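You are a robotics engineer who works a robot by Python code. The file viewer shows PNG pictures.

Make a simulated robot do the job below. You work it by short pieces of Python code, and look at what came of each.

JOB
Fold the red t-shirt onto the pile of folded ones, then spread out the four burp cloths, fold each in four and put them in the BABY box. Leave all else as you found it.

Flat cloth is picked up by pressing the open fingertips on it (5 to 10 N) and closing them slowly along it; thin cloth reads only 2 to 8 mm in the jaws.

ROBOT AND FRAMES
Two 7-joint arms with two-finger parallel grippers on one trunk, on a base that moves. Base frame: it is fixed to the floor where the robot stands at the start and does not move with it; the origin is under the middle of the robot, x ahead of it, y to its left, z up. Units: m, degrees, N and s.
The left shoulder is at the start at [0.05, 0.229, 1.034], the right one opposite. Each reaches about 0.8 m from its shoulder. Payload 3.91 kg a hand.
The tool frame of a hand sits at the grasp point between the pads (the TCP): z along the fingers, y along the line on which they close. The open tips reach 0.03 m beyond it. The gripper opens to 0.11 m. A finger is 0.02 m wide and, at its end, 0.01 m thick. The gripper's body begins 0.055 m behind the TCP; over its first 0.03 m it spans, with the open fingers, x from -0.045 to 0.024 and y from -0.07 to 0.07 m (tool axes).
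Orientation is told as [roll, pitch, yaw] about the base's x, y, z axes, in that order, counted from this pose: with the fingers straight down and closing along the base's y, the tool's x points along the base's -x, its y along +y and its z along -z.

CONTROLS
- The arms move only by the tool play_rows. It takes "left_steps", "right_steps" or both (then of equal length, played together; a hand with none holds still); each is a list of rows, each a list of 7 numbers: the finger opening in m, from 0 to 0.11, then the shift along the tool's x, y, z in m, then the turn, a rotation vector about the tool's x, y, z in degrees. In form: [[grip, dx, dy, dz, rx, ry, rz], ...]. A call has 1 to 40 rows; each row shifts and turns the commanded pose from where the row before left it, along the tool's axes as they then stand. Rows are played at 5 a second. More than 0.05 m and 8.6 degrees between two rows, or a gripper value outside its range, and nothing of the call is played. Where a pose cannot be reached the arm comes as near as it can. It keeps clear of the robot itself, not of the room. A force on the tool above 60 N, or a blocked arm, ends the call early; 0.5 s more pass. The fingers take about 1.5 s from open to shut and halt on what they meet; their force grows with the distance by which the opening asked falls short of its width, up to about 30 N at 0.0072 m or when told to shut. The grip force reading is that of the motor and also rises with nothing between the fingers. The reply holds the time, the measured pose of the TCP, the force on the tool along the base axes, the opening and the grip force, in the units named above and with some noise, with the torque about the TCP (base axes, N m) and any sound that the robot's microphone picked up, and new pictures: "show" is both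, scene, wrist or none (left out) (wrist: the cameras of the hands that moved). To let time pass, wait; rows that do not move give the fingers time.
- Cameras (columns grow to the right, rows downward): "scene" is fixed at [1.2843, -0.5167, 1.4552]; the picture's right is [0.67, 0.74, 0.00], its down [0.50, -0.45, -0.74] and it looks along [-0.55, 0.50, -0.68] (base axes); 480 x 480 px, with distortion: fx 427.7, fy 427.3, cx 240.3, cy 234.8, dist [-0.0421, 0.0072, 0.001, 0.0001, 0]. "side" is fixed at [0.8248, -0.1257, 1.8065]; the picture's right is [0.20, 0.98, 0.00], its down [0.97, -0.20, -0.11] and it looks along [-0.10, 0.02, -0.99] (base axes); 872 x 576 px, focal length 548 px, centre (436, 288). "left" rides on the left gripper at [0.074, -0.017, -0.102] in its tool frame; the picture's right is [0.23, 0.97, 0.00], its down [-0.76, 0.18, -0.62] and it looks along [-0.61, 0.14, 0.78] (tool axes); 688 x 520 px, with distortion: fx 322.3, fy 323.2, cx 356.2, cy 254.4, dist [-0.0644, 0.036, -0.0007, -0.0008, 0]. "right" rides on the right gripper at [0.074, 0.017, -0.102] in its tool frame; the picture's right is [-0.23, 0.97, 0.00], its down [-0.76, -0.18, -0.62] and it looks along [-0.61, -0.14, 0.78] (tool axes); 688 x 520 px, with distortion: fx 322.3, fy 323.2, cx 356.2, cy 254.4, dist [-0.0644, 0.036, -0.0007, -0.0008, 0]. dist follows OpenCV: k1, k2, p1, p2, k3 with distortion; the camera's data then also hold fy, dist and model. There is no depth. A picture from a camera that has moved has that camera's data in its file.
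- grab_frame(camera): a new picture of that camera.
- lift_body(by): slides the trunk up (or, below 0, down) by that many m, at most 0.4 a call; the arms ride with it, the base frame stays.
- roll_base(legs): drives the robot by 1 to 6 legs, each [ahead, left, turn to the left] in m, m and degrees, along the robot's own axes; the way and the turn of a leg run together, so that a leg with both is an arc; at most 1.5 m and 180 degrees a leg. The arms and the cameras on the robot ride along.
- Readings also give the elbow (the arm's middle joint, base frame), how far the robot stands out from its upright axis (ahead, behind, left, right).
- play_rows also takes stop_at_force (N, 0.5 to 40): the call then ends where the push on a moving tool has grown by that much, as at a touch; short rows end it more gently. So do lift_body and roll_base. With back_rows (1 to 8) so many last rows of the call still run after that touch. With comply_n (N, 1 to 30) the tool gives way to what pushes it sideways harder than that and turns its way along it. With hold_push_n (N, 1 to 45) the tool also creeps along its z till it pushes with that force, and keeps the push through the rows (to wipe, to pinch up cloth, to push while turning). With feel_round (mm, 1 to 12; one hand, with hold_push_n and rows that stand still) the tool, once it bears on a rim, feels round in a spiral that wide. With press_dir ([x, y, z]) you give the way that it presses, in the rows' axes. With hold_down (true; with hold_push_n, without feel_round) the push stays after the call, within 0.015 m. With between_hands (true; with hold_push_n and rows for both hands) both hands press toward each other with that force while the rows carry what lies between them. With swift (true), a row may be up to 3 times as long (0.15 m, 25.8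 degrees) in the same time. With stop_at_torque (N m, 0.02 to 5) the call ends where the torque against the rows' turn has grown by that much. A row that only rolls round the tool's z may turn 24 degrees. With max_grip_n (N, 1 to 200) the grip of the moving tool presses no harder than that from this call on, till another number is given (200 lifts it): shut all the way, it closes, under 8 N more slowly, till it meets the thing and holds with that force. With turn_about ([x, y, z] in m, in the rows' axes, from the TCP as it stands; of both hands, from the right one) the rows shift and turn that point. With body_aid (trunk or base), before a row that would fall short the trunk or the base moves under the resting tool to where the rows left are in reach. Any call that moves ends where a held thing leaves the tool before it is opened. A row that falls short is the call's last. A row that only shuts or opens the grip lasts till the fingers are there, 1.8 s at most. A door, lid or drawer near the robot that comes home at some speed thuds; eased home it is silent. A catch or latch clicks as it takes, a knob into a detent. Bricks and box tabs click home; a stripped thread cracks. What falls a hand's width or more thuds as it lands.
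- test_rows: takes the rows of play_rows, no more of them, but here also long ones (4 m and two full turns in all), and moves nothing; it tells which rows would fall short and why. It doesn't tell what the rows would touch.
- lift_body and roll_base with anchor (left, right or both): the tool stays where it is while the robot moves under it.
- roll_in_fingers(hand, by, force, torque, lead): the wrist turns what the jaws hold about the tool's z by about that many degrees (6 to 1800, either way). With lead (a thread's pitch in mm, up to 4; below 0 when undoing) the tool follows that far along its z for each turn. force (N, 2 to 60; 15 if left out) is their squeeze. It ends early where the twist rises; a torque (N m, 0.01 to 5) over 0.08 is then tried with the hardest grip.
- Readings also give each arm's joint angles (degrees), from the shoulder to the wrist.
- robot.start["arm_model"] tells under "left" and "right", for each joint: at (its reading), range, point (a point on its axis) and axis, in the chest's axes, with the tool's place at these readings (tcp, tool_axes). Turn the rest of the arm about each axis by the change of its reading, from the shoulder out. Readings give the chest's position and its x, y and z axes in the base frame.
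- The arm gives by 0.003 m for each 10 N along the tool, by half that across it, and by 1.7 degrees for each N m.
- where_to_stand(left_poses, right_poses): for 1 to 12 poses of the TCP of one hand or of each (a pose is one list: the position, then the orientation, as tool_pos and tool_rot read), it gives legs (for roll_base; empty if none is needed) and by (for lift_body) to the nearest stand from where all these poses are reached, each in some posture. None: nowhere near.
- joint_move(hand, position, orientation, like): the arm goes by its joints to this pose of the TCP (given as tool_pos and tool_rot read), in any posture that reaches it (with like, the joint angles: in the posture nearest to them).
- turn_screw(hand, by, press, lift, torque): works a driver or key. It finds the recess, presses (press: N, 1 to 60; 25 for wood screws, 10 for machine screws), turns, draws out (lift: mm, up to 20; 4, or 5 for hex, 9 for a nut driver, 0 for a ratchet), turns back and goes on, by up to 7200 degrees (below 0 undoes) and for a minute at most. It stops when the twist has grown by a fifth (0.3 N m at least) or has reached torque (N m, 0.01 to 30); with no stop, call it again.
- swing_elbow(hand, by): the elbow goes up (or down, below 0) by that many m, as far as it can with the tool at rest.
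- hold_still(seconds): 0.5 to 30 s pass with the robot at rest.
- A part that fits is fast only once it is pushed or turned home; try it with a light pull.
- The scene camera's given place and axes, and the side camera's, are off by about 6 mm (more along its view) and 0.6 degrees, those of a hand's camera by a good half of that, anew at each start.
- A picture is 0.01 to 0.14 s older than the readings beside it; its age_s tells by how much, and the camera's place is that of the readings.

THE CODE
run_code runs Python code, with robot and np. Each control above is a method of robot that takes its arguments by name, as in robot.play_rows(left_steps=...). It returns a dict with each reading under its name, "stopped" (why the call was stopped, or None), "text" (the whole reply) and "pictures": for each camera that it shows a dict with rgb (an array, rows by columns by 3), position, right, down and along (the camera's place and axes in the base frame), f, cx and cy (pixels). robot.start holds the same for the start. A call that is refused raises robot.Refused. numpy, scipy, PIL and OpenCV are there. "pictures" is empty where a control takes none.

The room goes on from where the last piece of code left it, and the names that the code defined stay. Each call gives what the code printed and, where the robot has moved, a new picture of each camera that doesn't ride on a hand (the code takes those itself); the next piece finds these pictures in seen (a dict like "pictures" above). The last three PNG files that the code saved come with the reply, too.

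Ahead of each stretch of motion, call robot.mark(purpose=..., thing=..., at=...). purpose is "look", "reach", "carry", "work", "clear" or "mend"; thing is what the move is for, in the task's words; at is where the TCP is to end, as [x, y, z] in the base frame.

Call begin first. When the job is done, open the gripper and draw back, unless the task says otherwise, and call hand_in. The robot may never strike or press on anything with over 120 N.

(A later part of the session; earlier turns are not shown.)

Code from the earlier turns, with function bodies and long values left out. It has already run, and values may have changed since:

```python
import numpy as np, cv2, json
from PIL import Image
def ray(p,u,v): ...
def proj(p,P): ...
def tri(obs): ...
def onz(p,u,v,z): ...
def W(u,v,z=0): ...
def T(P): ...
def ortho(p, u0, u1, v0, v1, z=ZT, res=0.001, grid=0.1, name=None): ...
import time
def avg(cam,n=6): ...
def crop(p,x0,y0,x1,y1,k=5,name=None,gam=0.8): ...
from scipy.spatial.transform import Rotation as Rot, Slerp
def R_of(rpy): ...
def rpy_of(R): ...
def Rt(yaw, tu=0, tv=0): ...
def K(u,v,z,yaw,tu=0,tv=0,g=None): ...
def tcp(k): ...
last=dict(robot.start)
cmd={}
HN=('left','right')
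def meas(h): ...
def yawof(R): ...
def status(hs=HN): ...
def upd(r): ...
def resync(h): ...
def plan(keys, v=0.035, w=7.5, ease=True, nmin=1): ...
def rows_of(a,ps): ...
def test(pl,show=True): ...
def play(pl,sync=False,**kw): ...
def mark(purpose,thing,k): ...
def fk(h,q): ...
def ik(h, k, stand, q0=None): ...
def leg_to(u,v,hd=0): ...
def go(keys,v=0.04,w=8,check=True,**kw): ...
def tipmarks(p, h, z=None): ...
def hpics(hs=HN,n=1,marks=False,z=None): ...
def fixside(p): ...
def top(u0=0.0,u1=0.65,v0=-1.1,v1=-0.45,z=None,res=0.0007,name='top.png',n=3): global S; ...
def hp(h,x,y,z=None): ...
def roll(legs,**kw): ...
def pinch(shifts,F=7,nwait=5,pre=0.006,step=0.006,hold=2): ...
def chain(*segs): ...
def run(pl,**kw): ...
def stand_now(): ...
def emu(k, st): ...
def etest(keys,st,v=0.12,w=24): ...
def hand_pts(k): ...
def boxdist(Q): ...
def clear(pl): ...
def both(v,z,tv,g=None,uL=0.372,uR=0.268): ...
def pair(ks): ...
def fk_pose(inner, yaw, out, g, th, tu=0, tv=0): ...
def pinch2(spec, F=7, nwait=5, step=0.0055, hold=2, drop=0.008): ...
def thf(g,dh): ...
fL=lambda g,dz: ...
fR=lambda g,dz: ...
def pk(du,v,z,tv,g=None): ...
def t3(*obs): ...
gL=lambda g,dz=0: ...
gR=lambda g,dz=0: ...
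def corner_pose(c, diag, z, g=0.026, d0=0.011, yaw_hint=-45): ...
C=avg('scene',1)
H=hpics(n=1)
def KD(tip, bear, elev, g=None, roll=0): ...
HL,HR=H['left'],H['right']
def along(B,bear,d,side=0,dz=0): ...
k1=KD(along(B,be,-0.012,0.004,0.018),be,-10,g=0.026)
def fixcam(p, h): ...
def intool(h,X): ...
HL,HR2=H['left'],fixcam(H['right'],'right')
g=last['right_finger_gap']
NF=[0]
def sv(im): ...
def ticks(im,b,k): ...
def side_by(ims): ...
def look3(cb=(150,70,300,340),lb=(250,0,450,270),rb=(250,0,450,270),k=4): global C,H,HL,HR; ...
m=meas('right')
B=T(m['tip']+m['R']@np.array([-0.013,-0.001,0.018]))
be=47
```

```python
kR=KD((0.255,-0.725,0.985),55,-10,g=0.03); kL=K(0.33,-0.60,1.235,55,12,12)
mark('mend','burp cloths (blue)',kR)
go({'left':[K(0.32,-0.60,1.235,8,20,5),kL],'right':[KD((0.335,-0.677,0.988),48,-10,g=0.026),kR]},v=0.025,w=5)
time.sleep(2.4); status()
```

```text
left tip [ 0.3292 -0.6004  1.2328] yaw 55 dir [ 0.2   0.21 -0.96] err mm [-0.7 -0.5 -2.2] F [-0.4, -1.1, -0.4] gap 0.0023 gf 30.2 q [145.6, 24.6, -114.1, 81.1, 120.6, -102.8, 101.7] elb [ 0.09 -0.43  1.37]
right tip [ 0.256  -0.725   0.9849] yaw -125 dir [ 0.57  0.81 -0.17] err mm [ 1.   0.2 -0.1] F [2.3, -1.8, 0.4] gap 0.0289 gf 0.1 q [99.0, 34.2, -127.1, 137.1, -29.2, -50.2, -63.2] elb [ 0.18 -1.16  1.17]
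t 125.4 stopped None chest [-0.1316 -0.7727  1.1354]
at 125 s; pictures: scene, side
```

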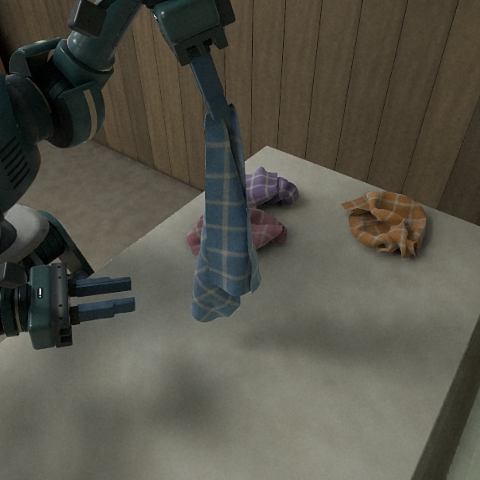

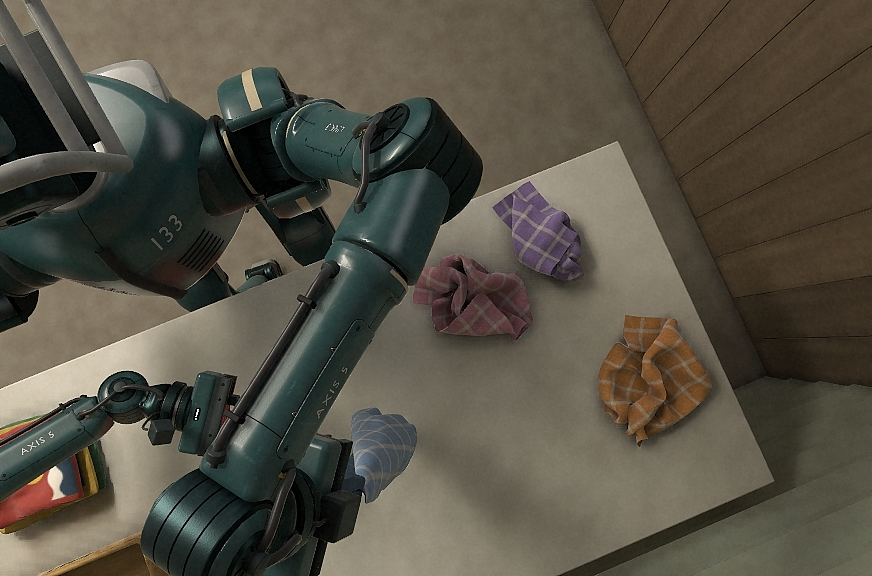

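```python
time.sleep(1); look3(cb=(170,90,300,330),lb=(280,0,430,240),rb=(230,0,450,240))
```

```text
at 127 s; pictures: none, as the robot has not moved
```

View /workdir/runs/start0/p2.png

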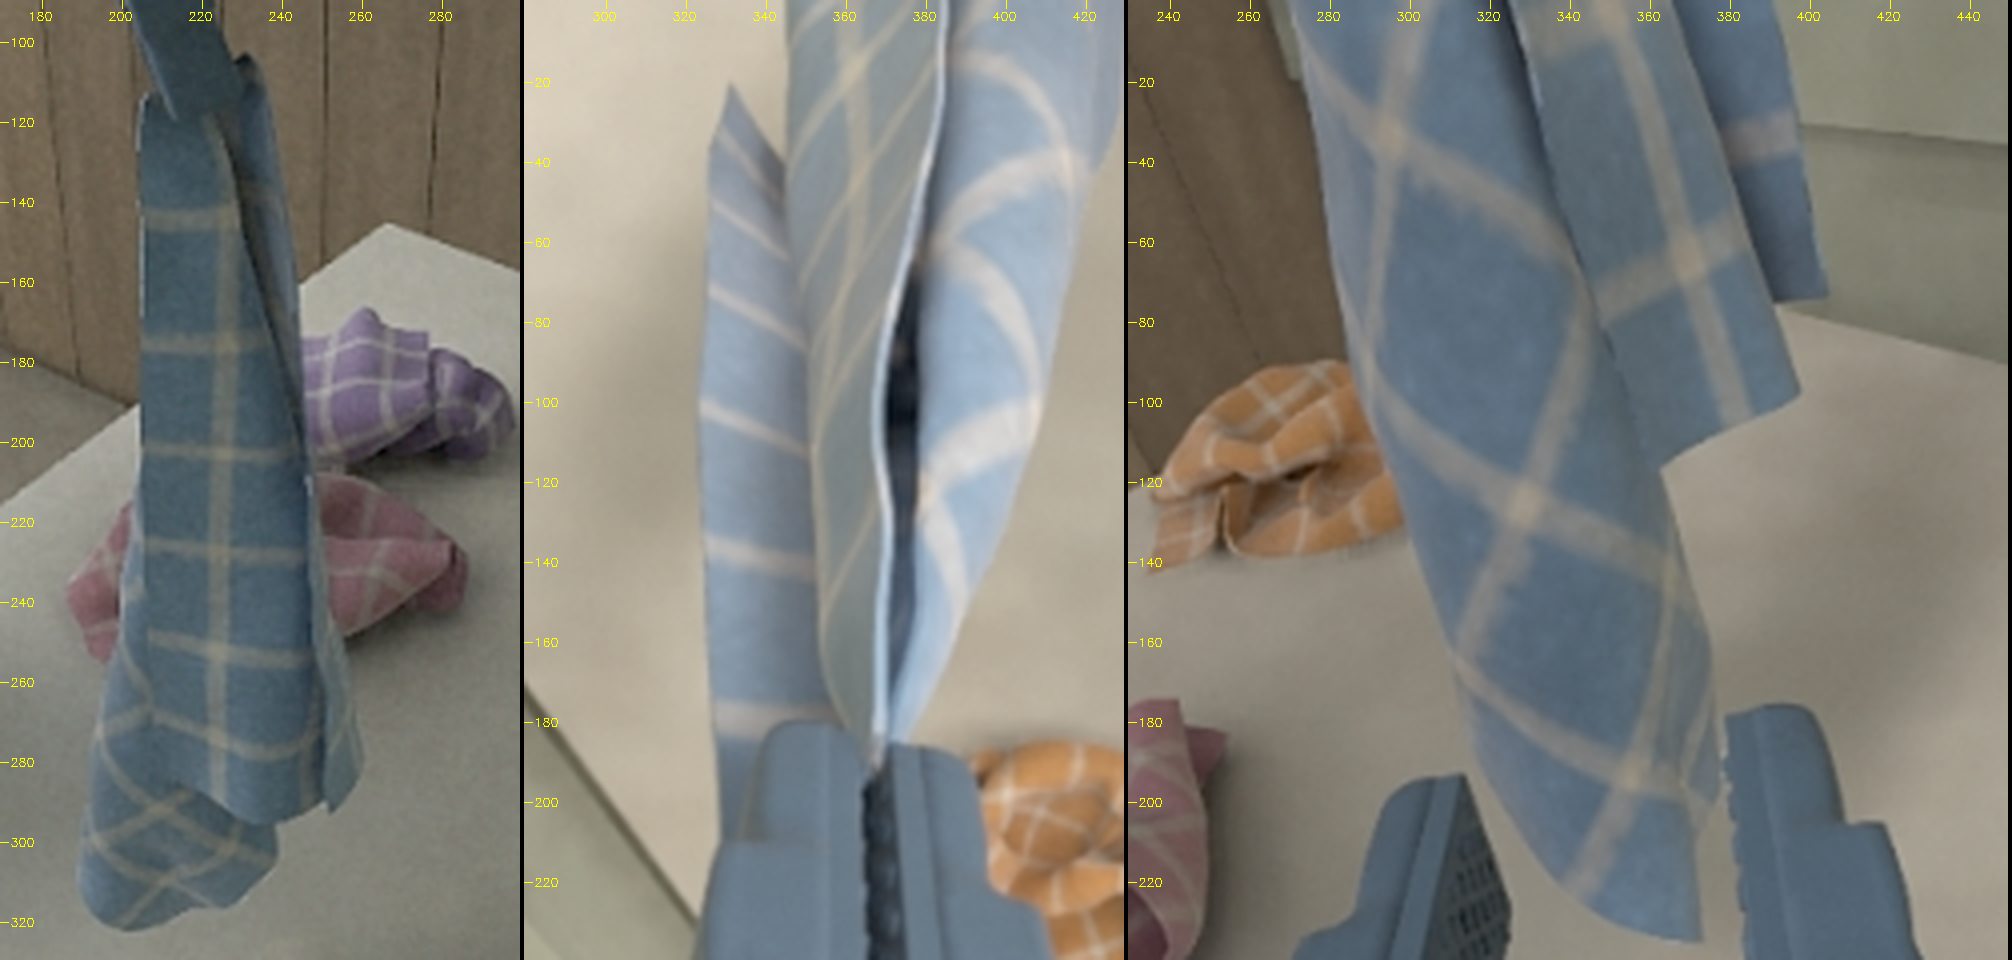

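```python
print('B',t3((C,251,292.5),(HR,404,74),(HL,331,20)),t3((HR,404,74),(HL,331,20)))
print('B stripe1 at edge',t3((HR,397,33),(HL,327,32)))
print('D corner',t3((C,209,284),(HR,362,116)))
print('D s1 bottom',t3((C,224.5,291.5),(HR,381,106)))
print('D s1 x',t3((C,224,275),(HR,369,66)))
print('D edge s1',t3((C,208,269),(HR,348,77)))
print('D s2 x',t3((C,246,276),(HR,383,57)))
print('body x',t3((C,209,293),(HR,328,127)),t3((C,195,268),(HR,296,35)))
print('A',T(meas('left')['tip']),'cam',T(HR['position']),T(C['position']))
```

```text
B (array([ 0.383 , -0.6159,  0.9774]), np.float64(0.0051)) (array([ 0.3845, -0.6155,  0.9751]), np.float64(0.004))
B stripe1 at edge (array([ 0.3832, -0.6149,  1.0054]), np.float64(0.0036))
D corner (array([ 0.3235, -0.6393,  0.9761]), np.float64(0.0023))
D s1 bottom (array([ 0.3471, -0.6326,  0.9708]), np.float64(0.0015))
D s1 x (array([ 0.3446, -0.6291,  1.0008]), np.float64(0.0023))
D edge s1 (array([ 0.3211, -0.6362,  1.0039]), np.float64(0.0024))
D s2 x (array([ 0.3701, -0.6112,  0.9966]), np.float64(0.0045))
body x (array([ 0.3126, -0.628 ,  0.961 ]), np.float64(0.0132)) (array([ 0.3027, -0.6453,  1.0265]), np.float64(0.0146))
A [ 0.3292 -0.6004  1.2328] cam [ 0.2017 -0.83    1.0807] [ 0.6081 -0.9407  1.4552]
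at 127 s; pictures: none, as the robot has not moved
```

```python
kL=K(0.32,-0.60,1.235,8,22,5); kR=KD((0.308,-0.695,1.155),68,-5,g=0.024)
mark('reach','burp cloths (blue)',kR)
go({'left':[kL],'right':[kR]},v=0.03,w=6)
time.sleep(2.4); status()
```

```text
left tip [ 0.3193 -0.6004  1.2335] yaw 7 dir [ 0.37  0.09 -0.92] err mm [-0.6 -0.6 -1.5] F [-0.2, -1.8, -0.5] gap 0.0023 gf 30.2 q [145.1, 34.8, -106.2, 93.9, 114.1, -96.1, 62.4] elb [ 0.07 -0.38  1.35]
right tip [ 0.3089 -0.695   1.1553] yaw -113 dir [ 0.38  0.92 -0.09] err mm [0.9 0.2 0.3] F [2.2, -1.5, 0.9] gap 0.0258 gf 0.0 q [115.8, 38.9, -110.3, 122.8, -20.6, -13.3, -52.4] elb [ 0.15 -1.18  1.24]
t 129.1 stopped None chest [-0.1316 -0.7727  1.1357]
at 129 s; pictures: scene, side
```

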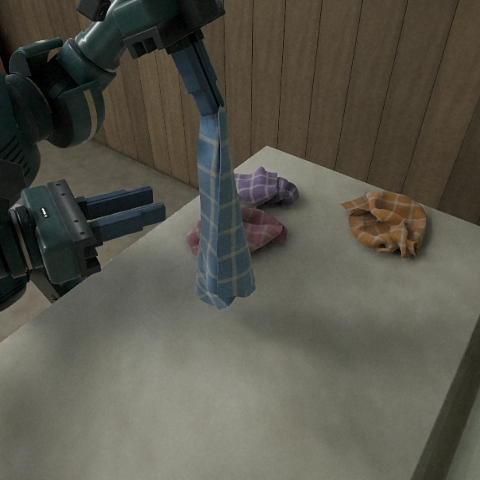

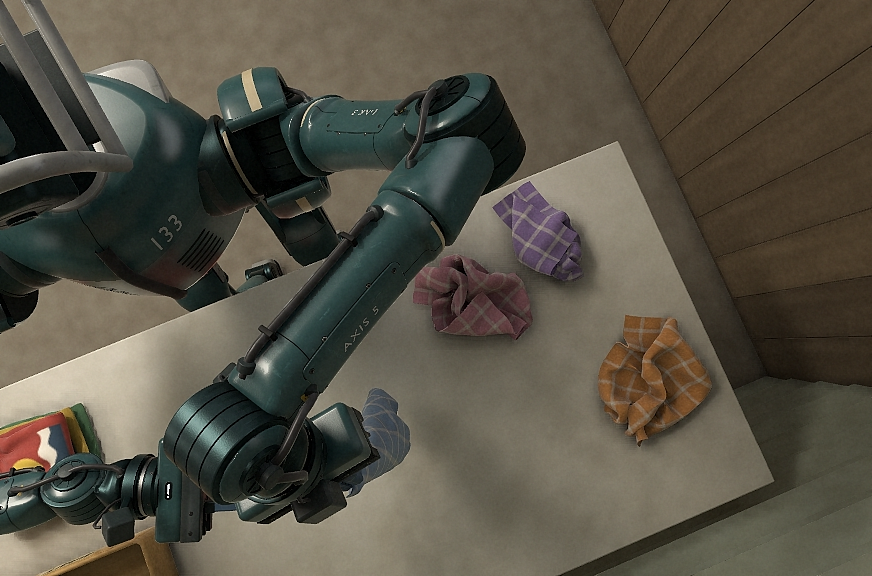

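```python
time.sleep(1); look3(cb=(170,90,300,330),lb=(280,0,430,240),rb=(240,0,460,240)); time.sleep(1)
```

```text
at 129 s; pictures: none, as the robot has not moved
```

```python
look3(cb=(180,90,280,330),lb=(280,0,420,240),rb=(250,0,450,240))
```

```text
at 129 s; pictures: p4.png
```

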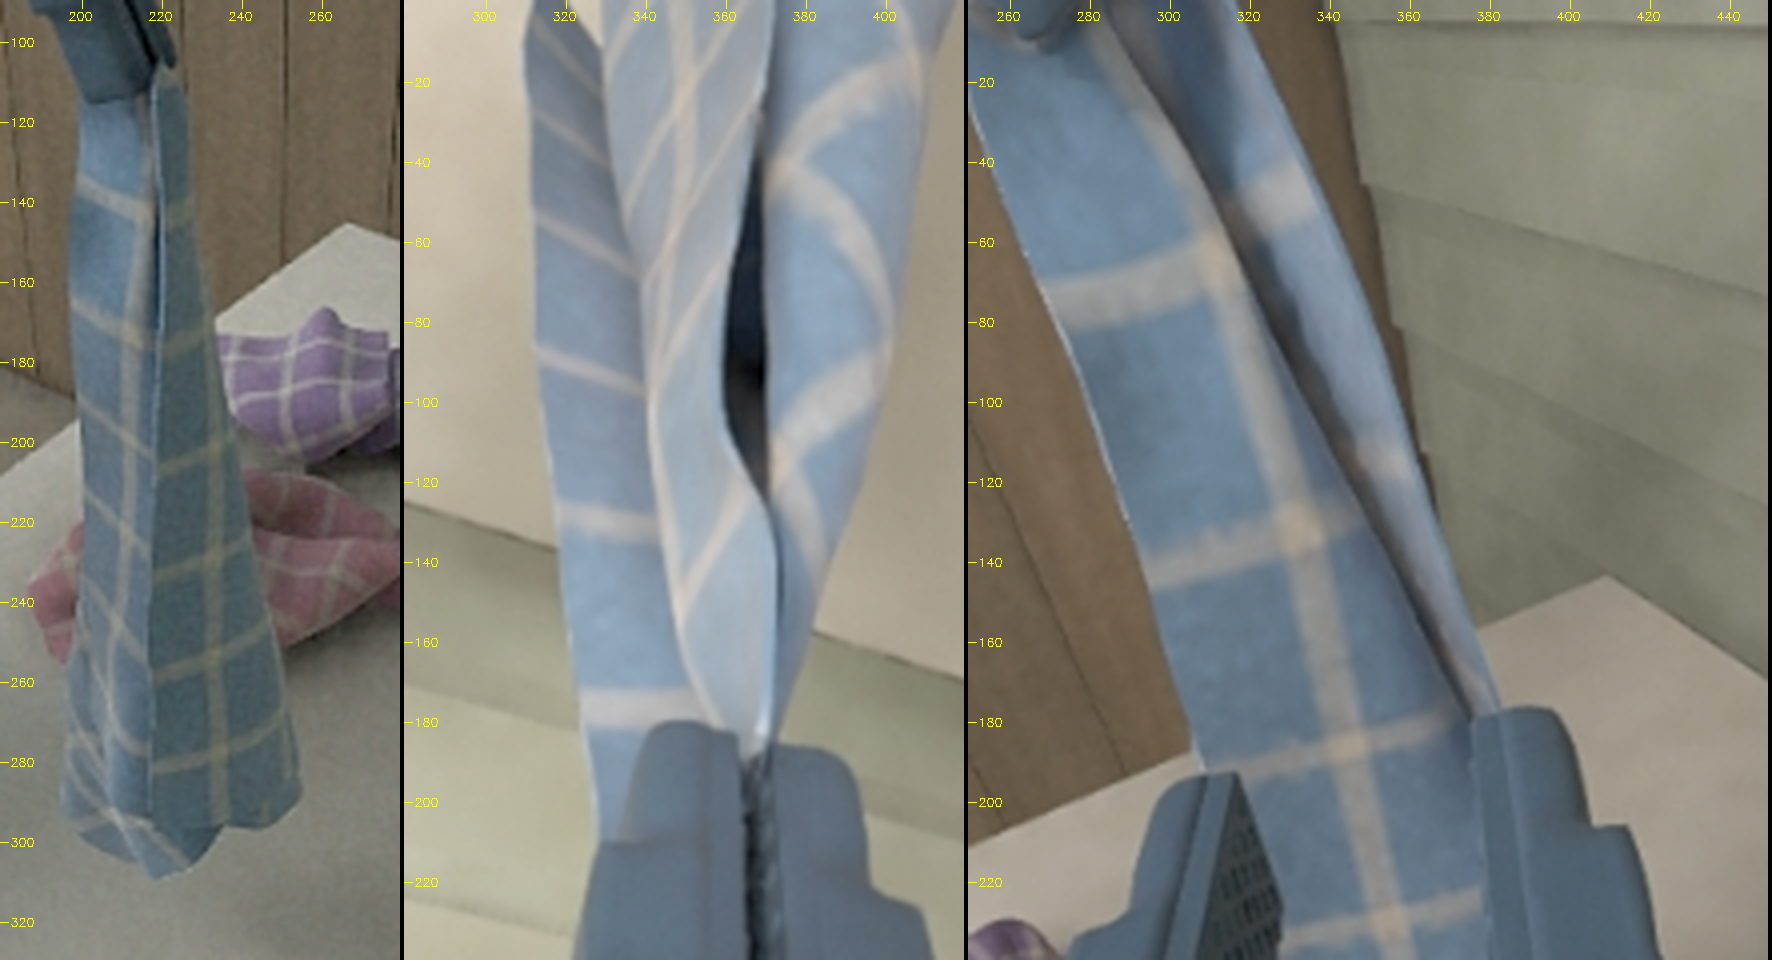

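```python
print('B2',t3((HR,337,45),(C,219.5,145),(HL,324,176)),t3((HR,337,45),(HL,324,176)))
print('B3',t3((HR,361,114),(C,219.5,177),(HL,318,128)),t3((HR,361,114),(HL,318,128)))
print('B4',t3((C,219.3,207),(HL,312.5,87)),'B5',t3((C,218.7,235),(HL,311.5,53)),'B6',t3((C,218,259.5),(HL,311,27)),'B7',t3((C,217.5,281.5),(HL,310,5)))
print('flap in2',t3((HR,315,53),(HL,352,177)),'in3',t3((HR,346,117),(HL,344,131)))
print('Bs1 5',t3((C,232.5,231),(HL,334,65)),'Bs1 6',t3((C,233.5,255),(HL,329,41)))
print('D2',t3((HR,312,64),(C,215.5,143)),'D3',t3((HR,333,131),(C,213,174)),'D4',t3((HR,344,186),(C,212,201)))
print('De2',t3((HR,269,76),(C,199.5,134)),'De3',t3((HR,295,144),(C,197.5,165)))
print(T(HR['position']),T(meas('left')['tip']))
```

```text
B2 (array([ 0.3394, -0.6174,  1.2051]), np.float64(0.0046)) (array([ 0.3435, -0.614 ,  1.2023]), np.float64(0.0026))
B3 (array([ 0.3424, -0.6241,  1.1664]), np.float64(0.0045)) (array([ 0.3459, -0.6213,  1.1631]), np.float64(0.0028))
B4 (array([ 0.3417, -0.6296,  1.1265]), np.float64(0.0)) B5 (array([ 0.3437, -0.6352,  1.0851]), np.float64(0.0001)) B6 (array([ 0.3457, -0.6404,  1.0461]), np.float64(0.0007)) B7 (array([ 0.3478, -0.6458,  1.0083]), np.float64(0.001))
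flap in2 (array([ 0.3355, -0.5991,  1.2013]), np.float64(0.0001)) in3 (array([ 0.3423, -0.6049,  1.1597]), np.float64(0.001))
Bs1 5 (array([ 0.3496, -0.6157,  1.0804]), np.float64(0.001)) Bs1 6 (array([ 0.3541, -0.6215,  1.0428]), np.float64(0.0019))
D2 (array([ 0.3271, -0.6141,  1.2011]), np.float64(0.0019)) D3 (array([ 0.3268, -0.6212,  1.1627]), np.float64(0.0013)) D4 (array([ 0.3239, -0.6225,  1.1226]), np.float64(0.0003))
De2 (array([ 0.3016, -0.6122,  1.2029]), np.float64(0.0023)) De3 (array([ 0.3013, -0.6199,  1.1642]), np.float64(0.0018))
[ 0.2769 -0.8162  1.241 ] [ 0.3193 -0.6004  1.2335]
at 129 s; pictures: none, as the robot has not moved
```

```python
E=np.array([0.344,-0.618,1.185]); be=98
go({'right':[KD(along(E,be,-0.04,0.0055,0.0),90,-5,g=0.016),KD(along(E,be,-0.01,0.0055,0.0),be,-5,g=0.016)]},v=0.02,w=6); status(['right'])
look3(cb=(180,90,280,230),lb=(270,80,420,240),rb=(270,90,420,250))
m=meas('right'); g=last['right_finger_gap']; im=HR['rgb'].copy()
k=6; b=(270,70,420,250); im=np.ascontiguousarray(crop(HR,*b,k,gam=.75))
def draw3(im,p,b,k,pts,col):
    q=(proj(p,np.array(pts))-np.array(b[:2])+0.5)*k; cv2.polylines(im,[np.round(q).astype(np.int32)],False,col,1)
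for y in (-g/2,-g/2-0.01,g/2):
    for d in (0.0,0.01,0.02): draw3(im,HR,b,k,[m['tip']+m['R']@np.array([x,y,d]) for x in (-0.01,0.01)],(255,255,0) if d==0.01 else (255,0,0))
sv(ticks(im,b,k))
```

```text
right tip [ 0.3519 -0.6275  1.1842] yaw -84 dir [-0.14  0.99 -0.09] err mm [ 1.2 -0.2 -0.8] F [2.2, -0.8, 2.7] gap 0.016 gf 0.0 q [91.2, 19.8, -79.0, 79.3, -22.5, 41.9, -66.2] elb [ 0.22 -1.09  1.15]
t 130.8 stopped None chest [-0.1315 -0.7727  1.1357]
at 131 s; pictures: scene, side, p5.png, p6.png
```

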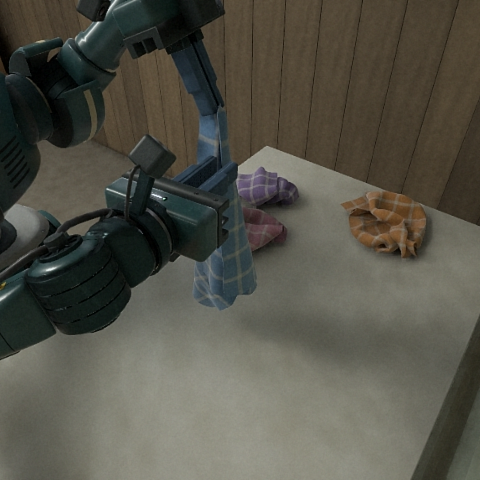

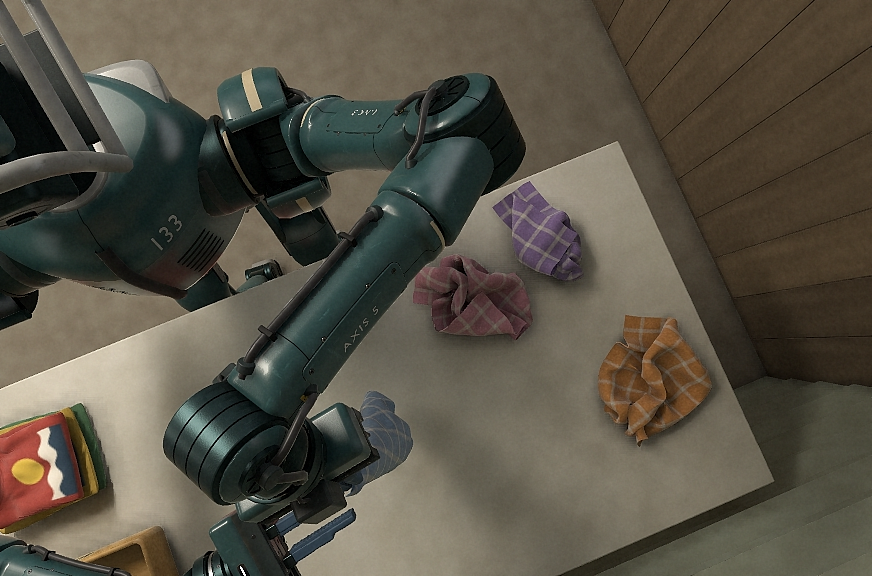

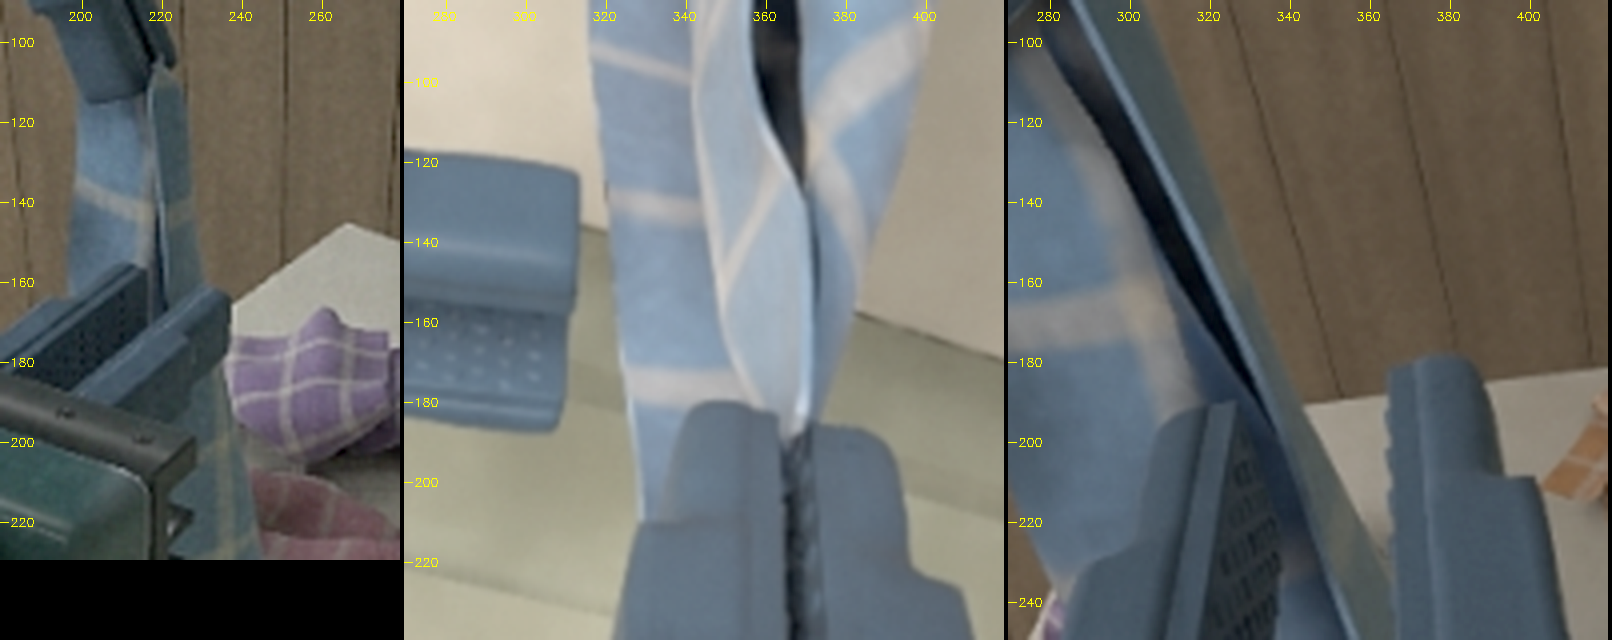

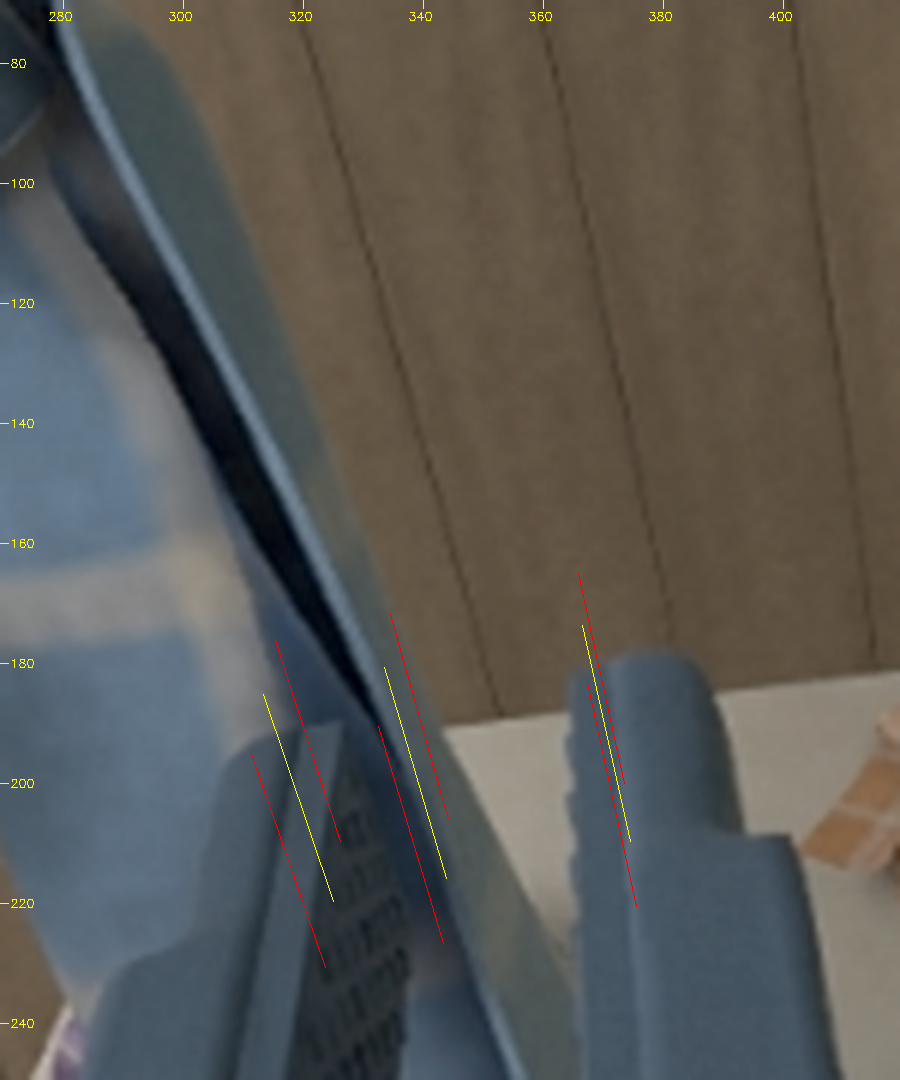

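```python
def fixcam(p,h):
    p=dict(p); dx,tx={'right':(1.5,0.003),'left':(0.0,0.0)}[h]
    Rm=Rot.from_rotvec(np.array(p['down'])*dx/p['f']).as_matrix()
    for k in ('right','down','along'): p[k]=Rm@np.array(p[k])
    p['position']=np.array(p['position'])+tx*p['right']
    return p
go({'right':[KD(along(E,be,0.001,0.0055,0.0),be,-5,g=0.016),KD(along(E,be,0.008,0.009,0.0),be,-5,g=0.016),KD(along(E,be,0.018,0.0095,0.0),be,-5,g=0.016)]},v=0.006,w=3); status(['right'])
look3(cb=(180,90,280,230),lb=(270,80,420,240),rb=(270,90,420,250))
```

```text
right tip [ 0.3522 -0.5989  1.1838] yaw -83 dir [-0.14  0.99 -0.09] err mm [ 1.3  0.2 -1.2] F [2.4, -1.2, 2.7] gap 0.016 gf 0.1 q [91.5, 15.2, -79.4, 76.3, -23.4, 40.2, -65.8] elb [ 0.22 -1.06  1.15]
t 132.7 stopped None chest [-0.1316 -0.7728  1.1357]
at 133 s; pictures: scene, side, p7.png
```

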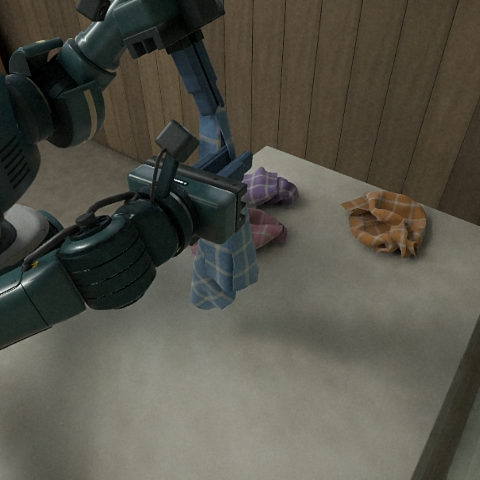

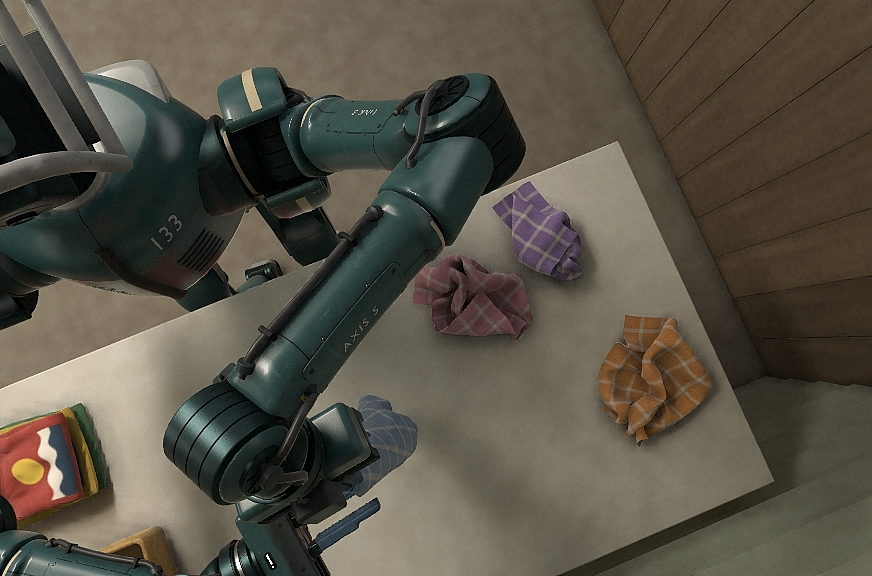

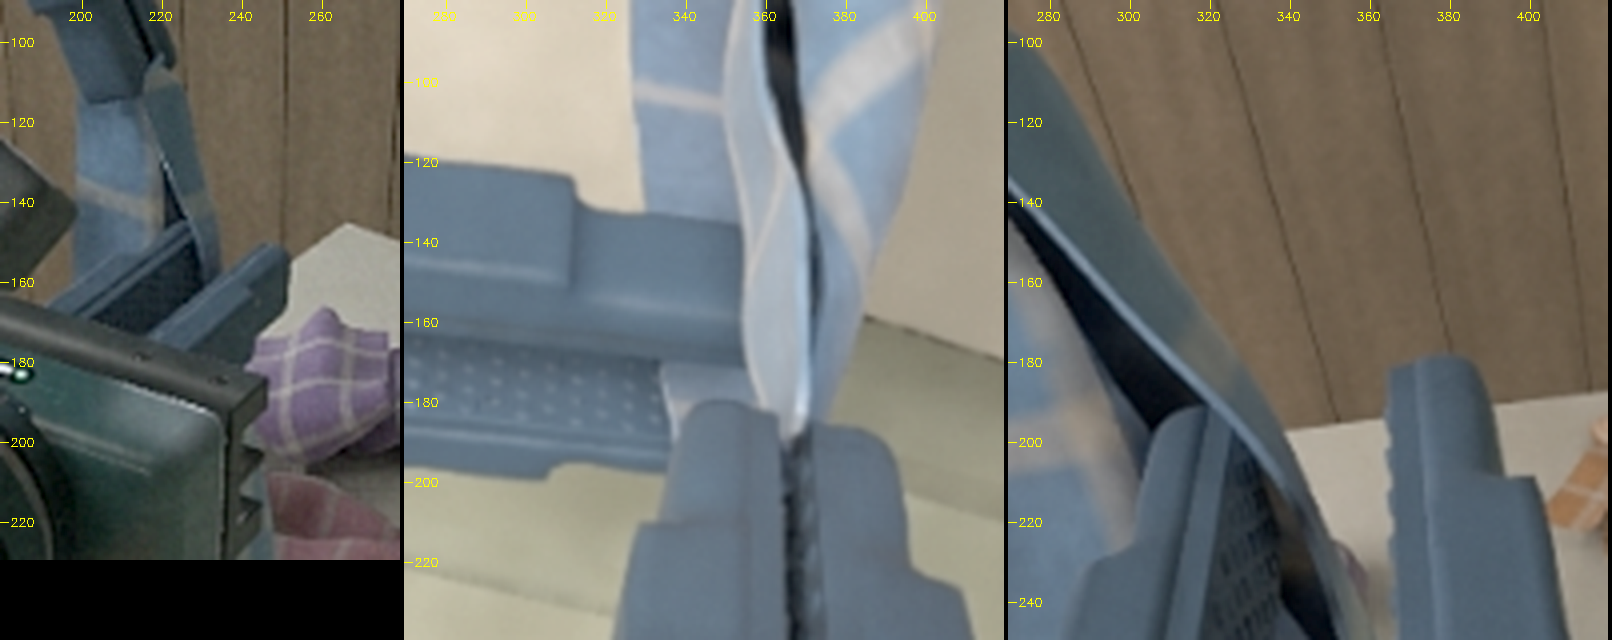

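```python
mark('work','burp cloths (blue)',KD((0.372,-0.618,0.99),68,-5))
go({'right':[KD((0.349,-0.596,1.165),95,-5,g=0.008),KD((0.352,-0.597,1.125),88,-5,g=0.008),KD((0.362,-0.606,1.06),77,-5,g=0.008)]},v=0.012,w=4); status(['right'])
look3(cb=(180,160,290,320),lb=(270,0,420,160),rb=(270,90,420,250))
```

```text
right tip [ 0.3623 -0.6065  1.059 ] yaw -103 dir [ 0.23  0.97 -0.09] err mm [ 0.4 -0.4 -1. ] F [2.2, -1.4, 1.9] gap 0.008 gf 0.0 q [83.2, 22.5, -91.7, 96.0, -32.8, 3.5, -64.2] elb [ 0.21 -1.1   1.1 ]
t 136.4 stopped None chest [-0.1317 -0.7728  1.1357]
at 137 s; pictures: scene, side, p8.png
```

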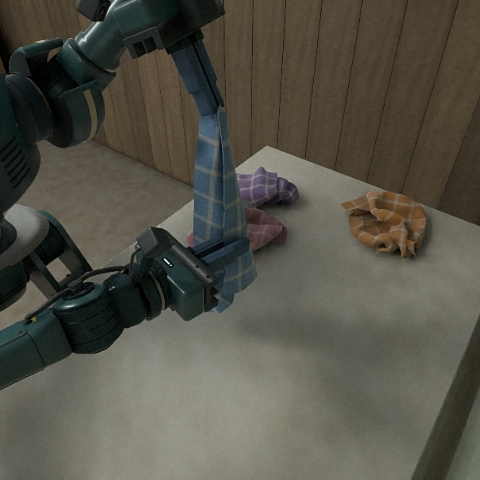

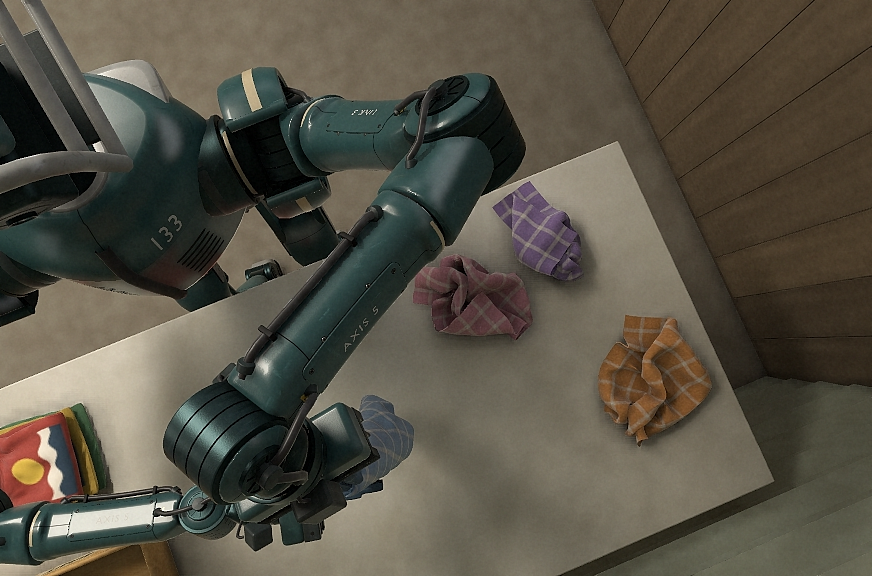

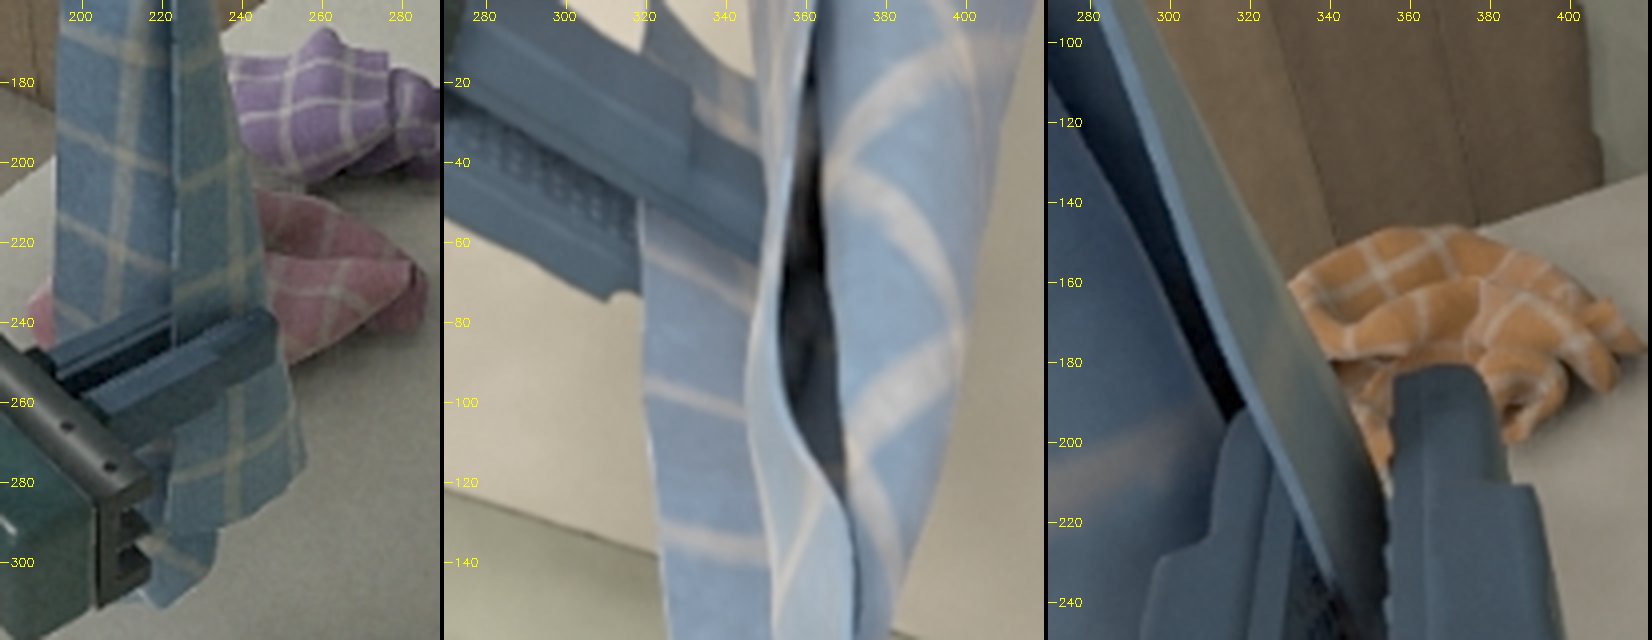

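```python
Bc,e=t3((C,221,293),(HL,321,2)); print(Bc,e, t3((C,222.5,208),(HL,320,95)))
be=70; tgt=along(Bc,be,0.024,0.004,0.0); tgt[2]=0.988; print(tgt)
go({'right':[KD(tgt,be,-5,g=0.008)]},v=0.012,w=4); status(['right'])
look3(cb=(180,220,290,330),lb=(270,0,420,110),rb=(290,140,400,260),k=5)
```

```text
[ 0.3516 -0.6398  0.9825] 0.0039 (array([ 0.3452, -0.625 ,  1.125 ]), np.float64(0.002))
[ 0.3636 -0.6186  0.988 ]
right tip [ 0.3639 -0.6191  0.9875] yaw -109 dir [ 0.35  0.93 -0.09] err mm [ 0.5 -0.4 -0.5] F [2.4, -1.4, 1.3] gap 0.008 gf 0.0 q [73.8, 23.7, -93.6, 98.2, -37.6, -6.8, -68.0] elb [ 0.2  -1.11  1.05]
t 139.9 stopped None chest [-0.1315 -0.7727  1.1357]
at 140 s; pictures: scene, side, p9.png
```

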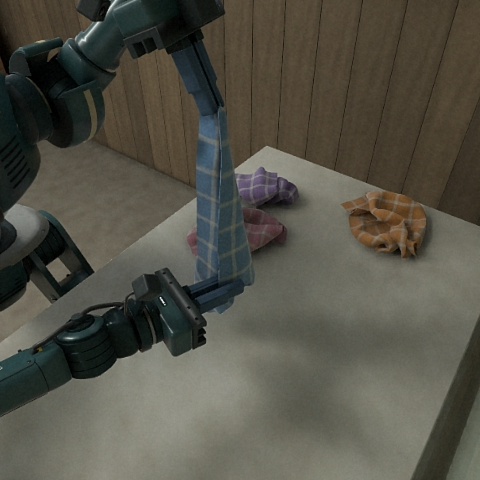

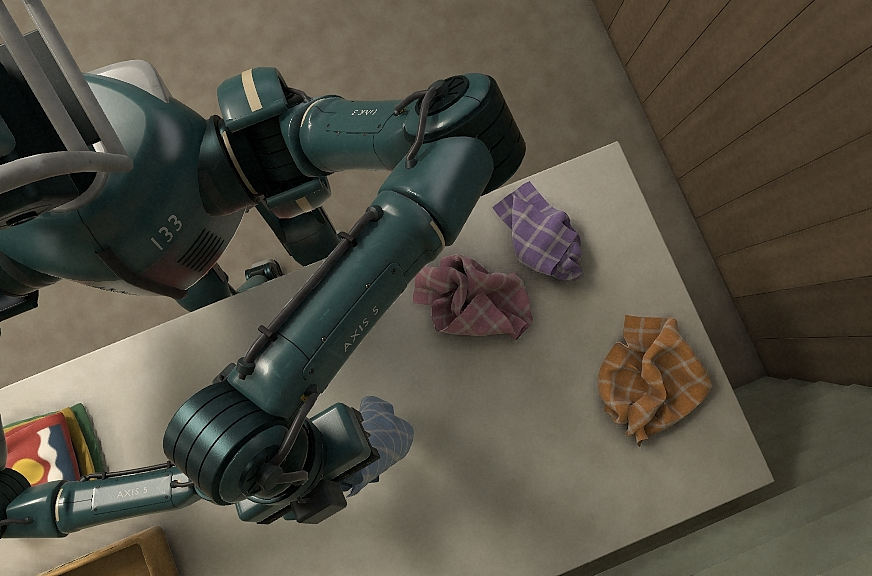

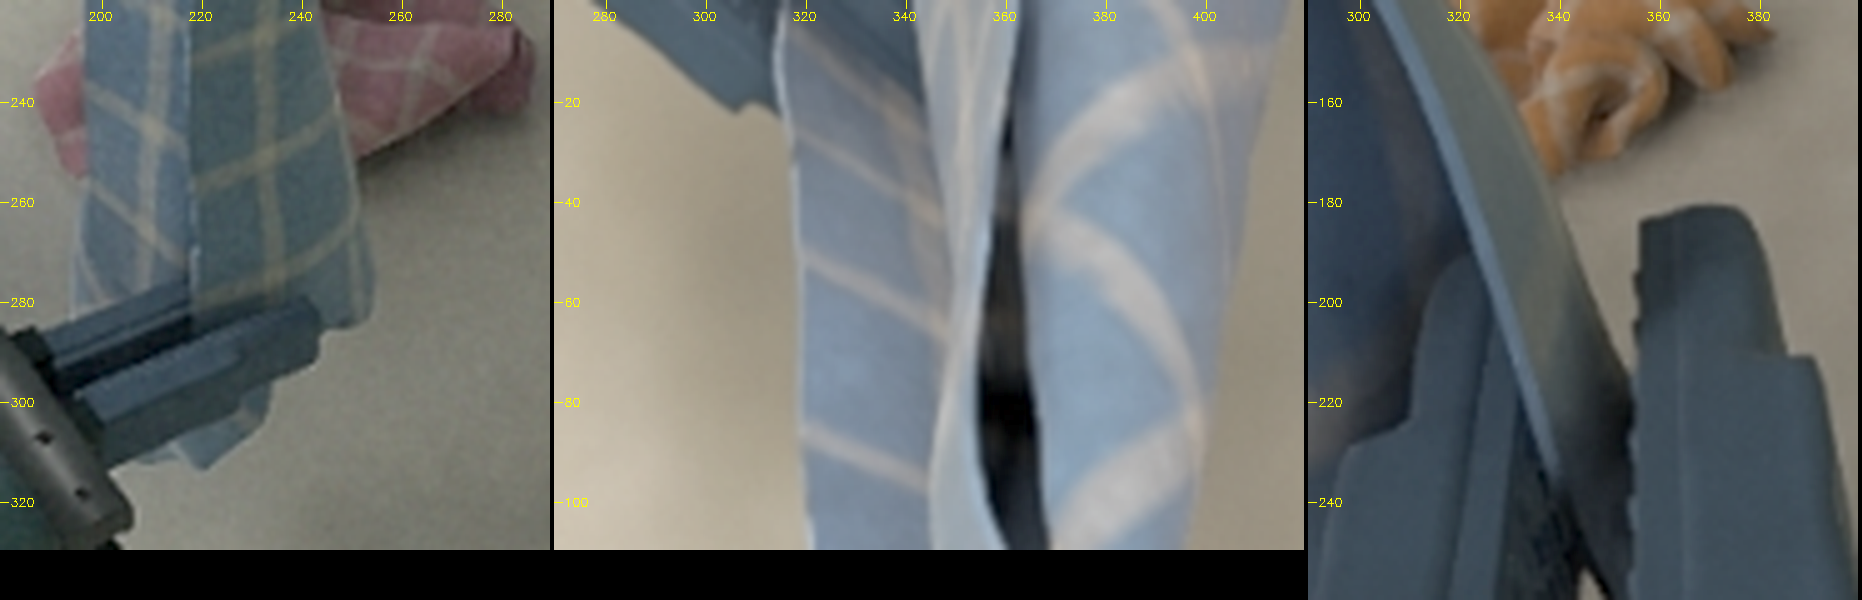

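```python
def still(h,g,n): return [dict(cmd[h],g=g) for _ in range(n)]
t2=along(tgt,be,-0.005); k=KD(t2,be,-5,g=0.008)
play({'right':[k,dict(k,g=0.0),dict(k,g=0.0),dict(k,g=0.0)]}); status(['right'])
VC=-0.76
L=[K(0.36,-0.585,1.20,-25,18,-5),K(0.41,-0.60,1.15,-65,10,-18),K(0.44,VC+0.128,1.11,-90,8,-25)]
Rr=[KD((0.37,-0.70,1.02),78,-25),K(0.41,-0.81,1.07,-92,8,38),K(0.44,VC-0.128,1.102,-90,8,15)]
pl=plan({'left':L,'right':Rr},v=0.03,w=7)
print([round(np.linalg.norm(a['tip']-b['tip']),3) for a,b in zip(pl['left'],pl['right'])])
mark('work','burp cloths (blue)',L[-1]); run(pl); status(); H=hpics()
```

```text
right tip [ 0.3625 -0.6238  0.9875] yaw -109 dir [ 0.35  0.93 -0.09] err mm [ 0.8 -0.4 -0.5] F [2.4, -1.4, 1.1] gap 0.0019 gf 30.1 q [73.7, 24.6, -93.5, 99.1, -37.7, -6.7, -68.1] elb [ 0.2  -1.11  1.05]
t 141.2 stopped None chest [-0.1315 -0.7727  1.1357]
[np.float64(0.246), np.float64(0.236), np.float64(0.228), np.float64(0.221), np.float64(0.216), np.float64(0.212), np.float64(0.21), np.float64(0.21), np.float64(0.211), np.float64(0.215), np.float64(0.221), np.float64(0.228), np.float64(0.236), np.float64(0.244), np.float64(0.253), np.float64(0.256)]
left tip [ 0.4388 -0.6327  1.108 ] yaw -92 dir [ 0.14 -0.42 -0.9 ] err mm [-1.1 -0.9 -2. ] F [1.0, -0.8, -0.8] gap 0.0023 gf 29.7 q [110.8, 35.3, -92.7, 71.4, 117.8, -82.4, -51.7] elb [ 0.17 -0.38  1.23]
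right tip [ 0.4399 -0.8888  1.1017] yaw -89 dir [ 0.14  0.26 -0.96] err mm [ 0.1 -0.8 -0.3] F [0.2, -0.4, 0.0] gap 0.0019 gf 29.5 q [129.6, 21.7, -127.0, 68.9, -41.0, 72.5, -57.2] elb [ 0.15 -1.1   1.31]
t 145.4 stopped None chest [-0.1317 -0.7726  1.1346]
at 146 s; pictures: scene, side, hands.png
```

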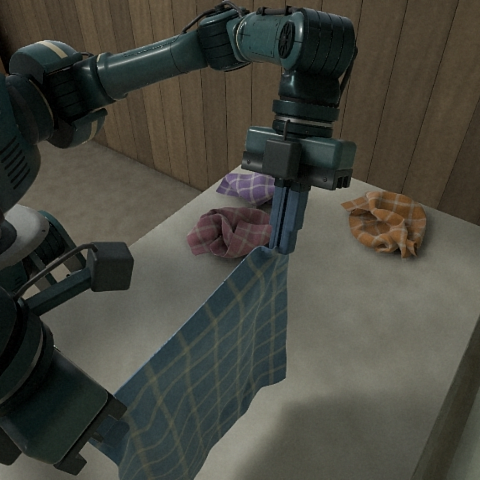

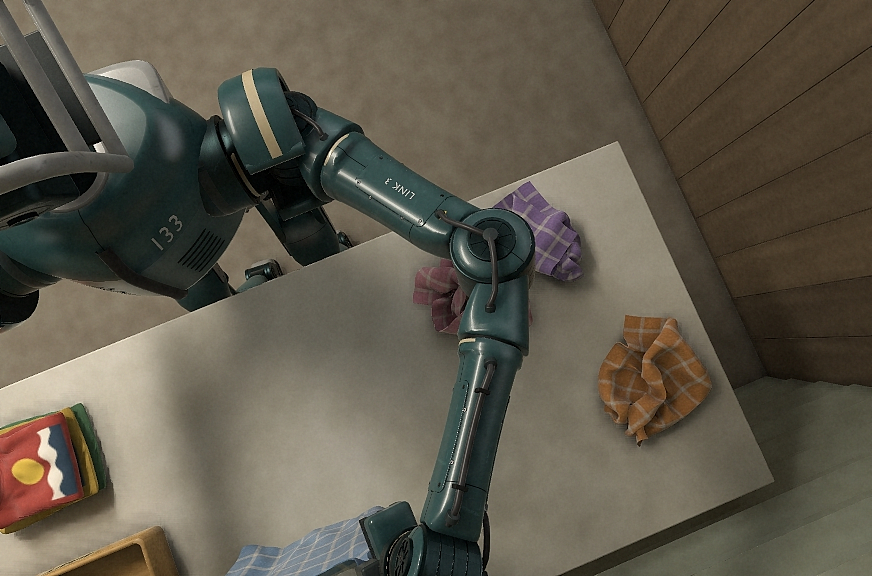

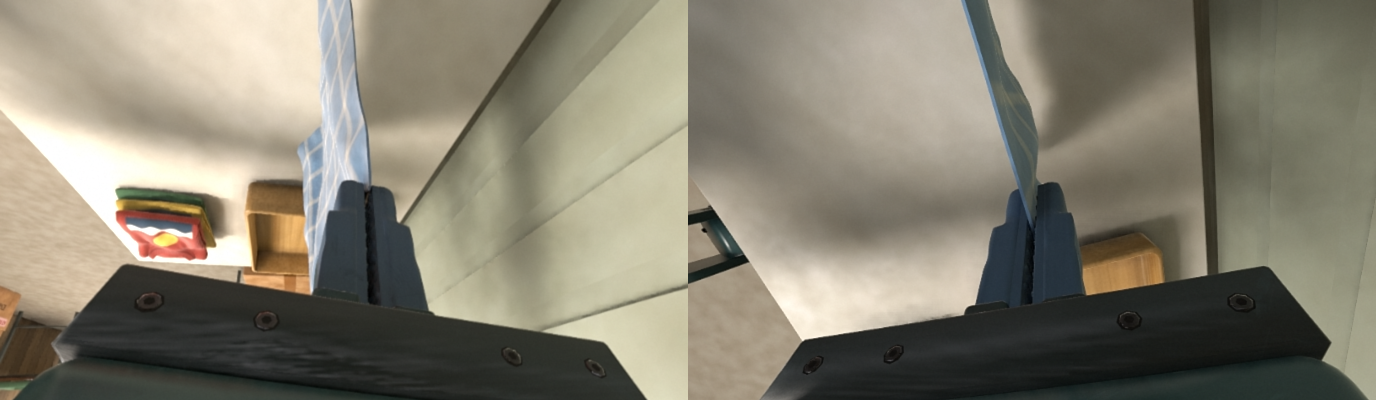

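```python
def two(u,z,tu,half=0.128,g=None,tvl=-20,tvr=10,vc=None,dzr=-0.004):
    vc=VC if vc is None else vc
    return K(u,vc+half,z,-90,tu,tvl,g),K(u,vc-half,z+dzr,-90,tu,tvr,g)
pl=plan(pair([two(0.425,1.075,10),two(0.38,1.03,14),two(0.30,0.945,20,tvl=-15,tvr=8),two(0.225,0.865,23,tvl=-10,tvr=5),two(0.17,0.812,25,tvl=-6,tvr=3,dzr=-0.002)]),v=0.03,w=7)
print(clear(pl)); run(pl); status(); H=hpics(); top(0.05,0.55,-1.0,-0.5,res=0.0006,n=1);
```

```text
{'left': (np.float64(0.4), np.float64(0.061)), 'right': (np.float64(0.158), np.float64(0.059))}
TEST left hand would fall short: row 13, 14, 15 (row 13: joint 4 at its end (1 is at the shoulder); short by 0.01 m and 1.0 degrees; the last pose is in reach with the trunk moved by 0.05 m; with body_aid the robot looks for a place from which the rows are in reach)
Traceback (most recent call last):
  File "code63", line 6, in <module>
    print(clear(pl)); run(pl); status(); H=hpics(); top(0.05,0.55,-1.0,-0.5,res=0.0006,n=1);
                      ~~~^^^^
  File "code18", line 12, in run
    if 'every row is in reach' not in t: print('TEST',t); raise RuntimeError('unreachable')
                                                          ^^^^^^^^^^^^^^^^^^^^^^^^^^^^^^^^^
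RuntimeError: unreachable
at 148 s; pictures: scene, side
```

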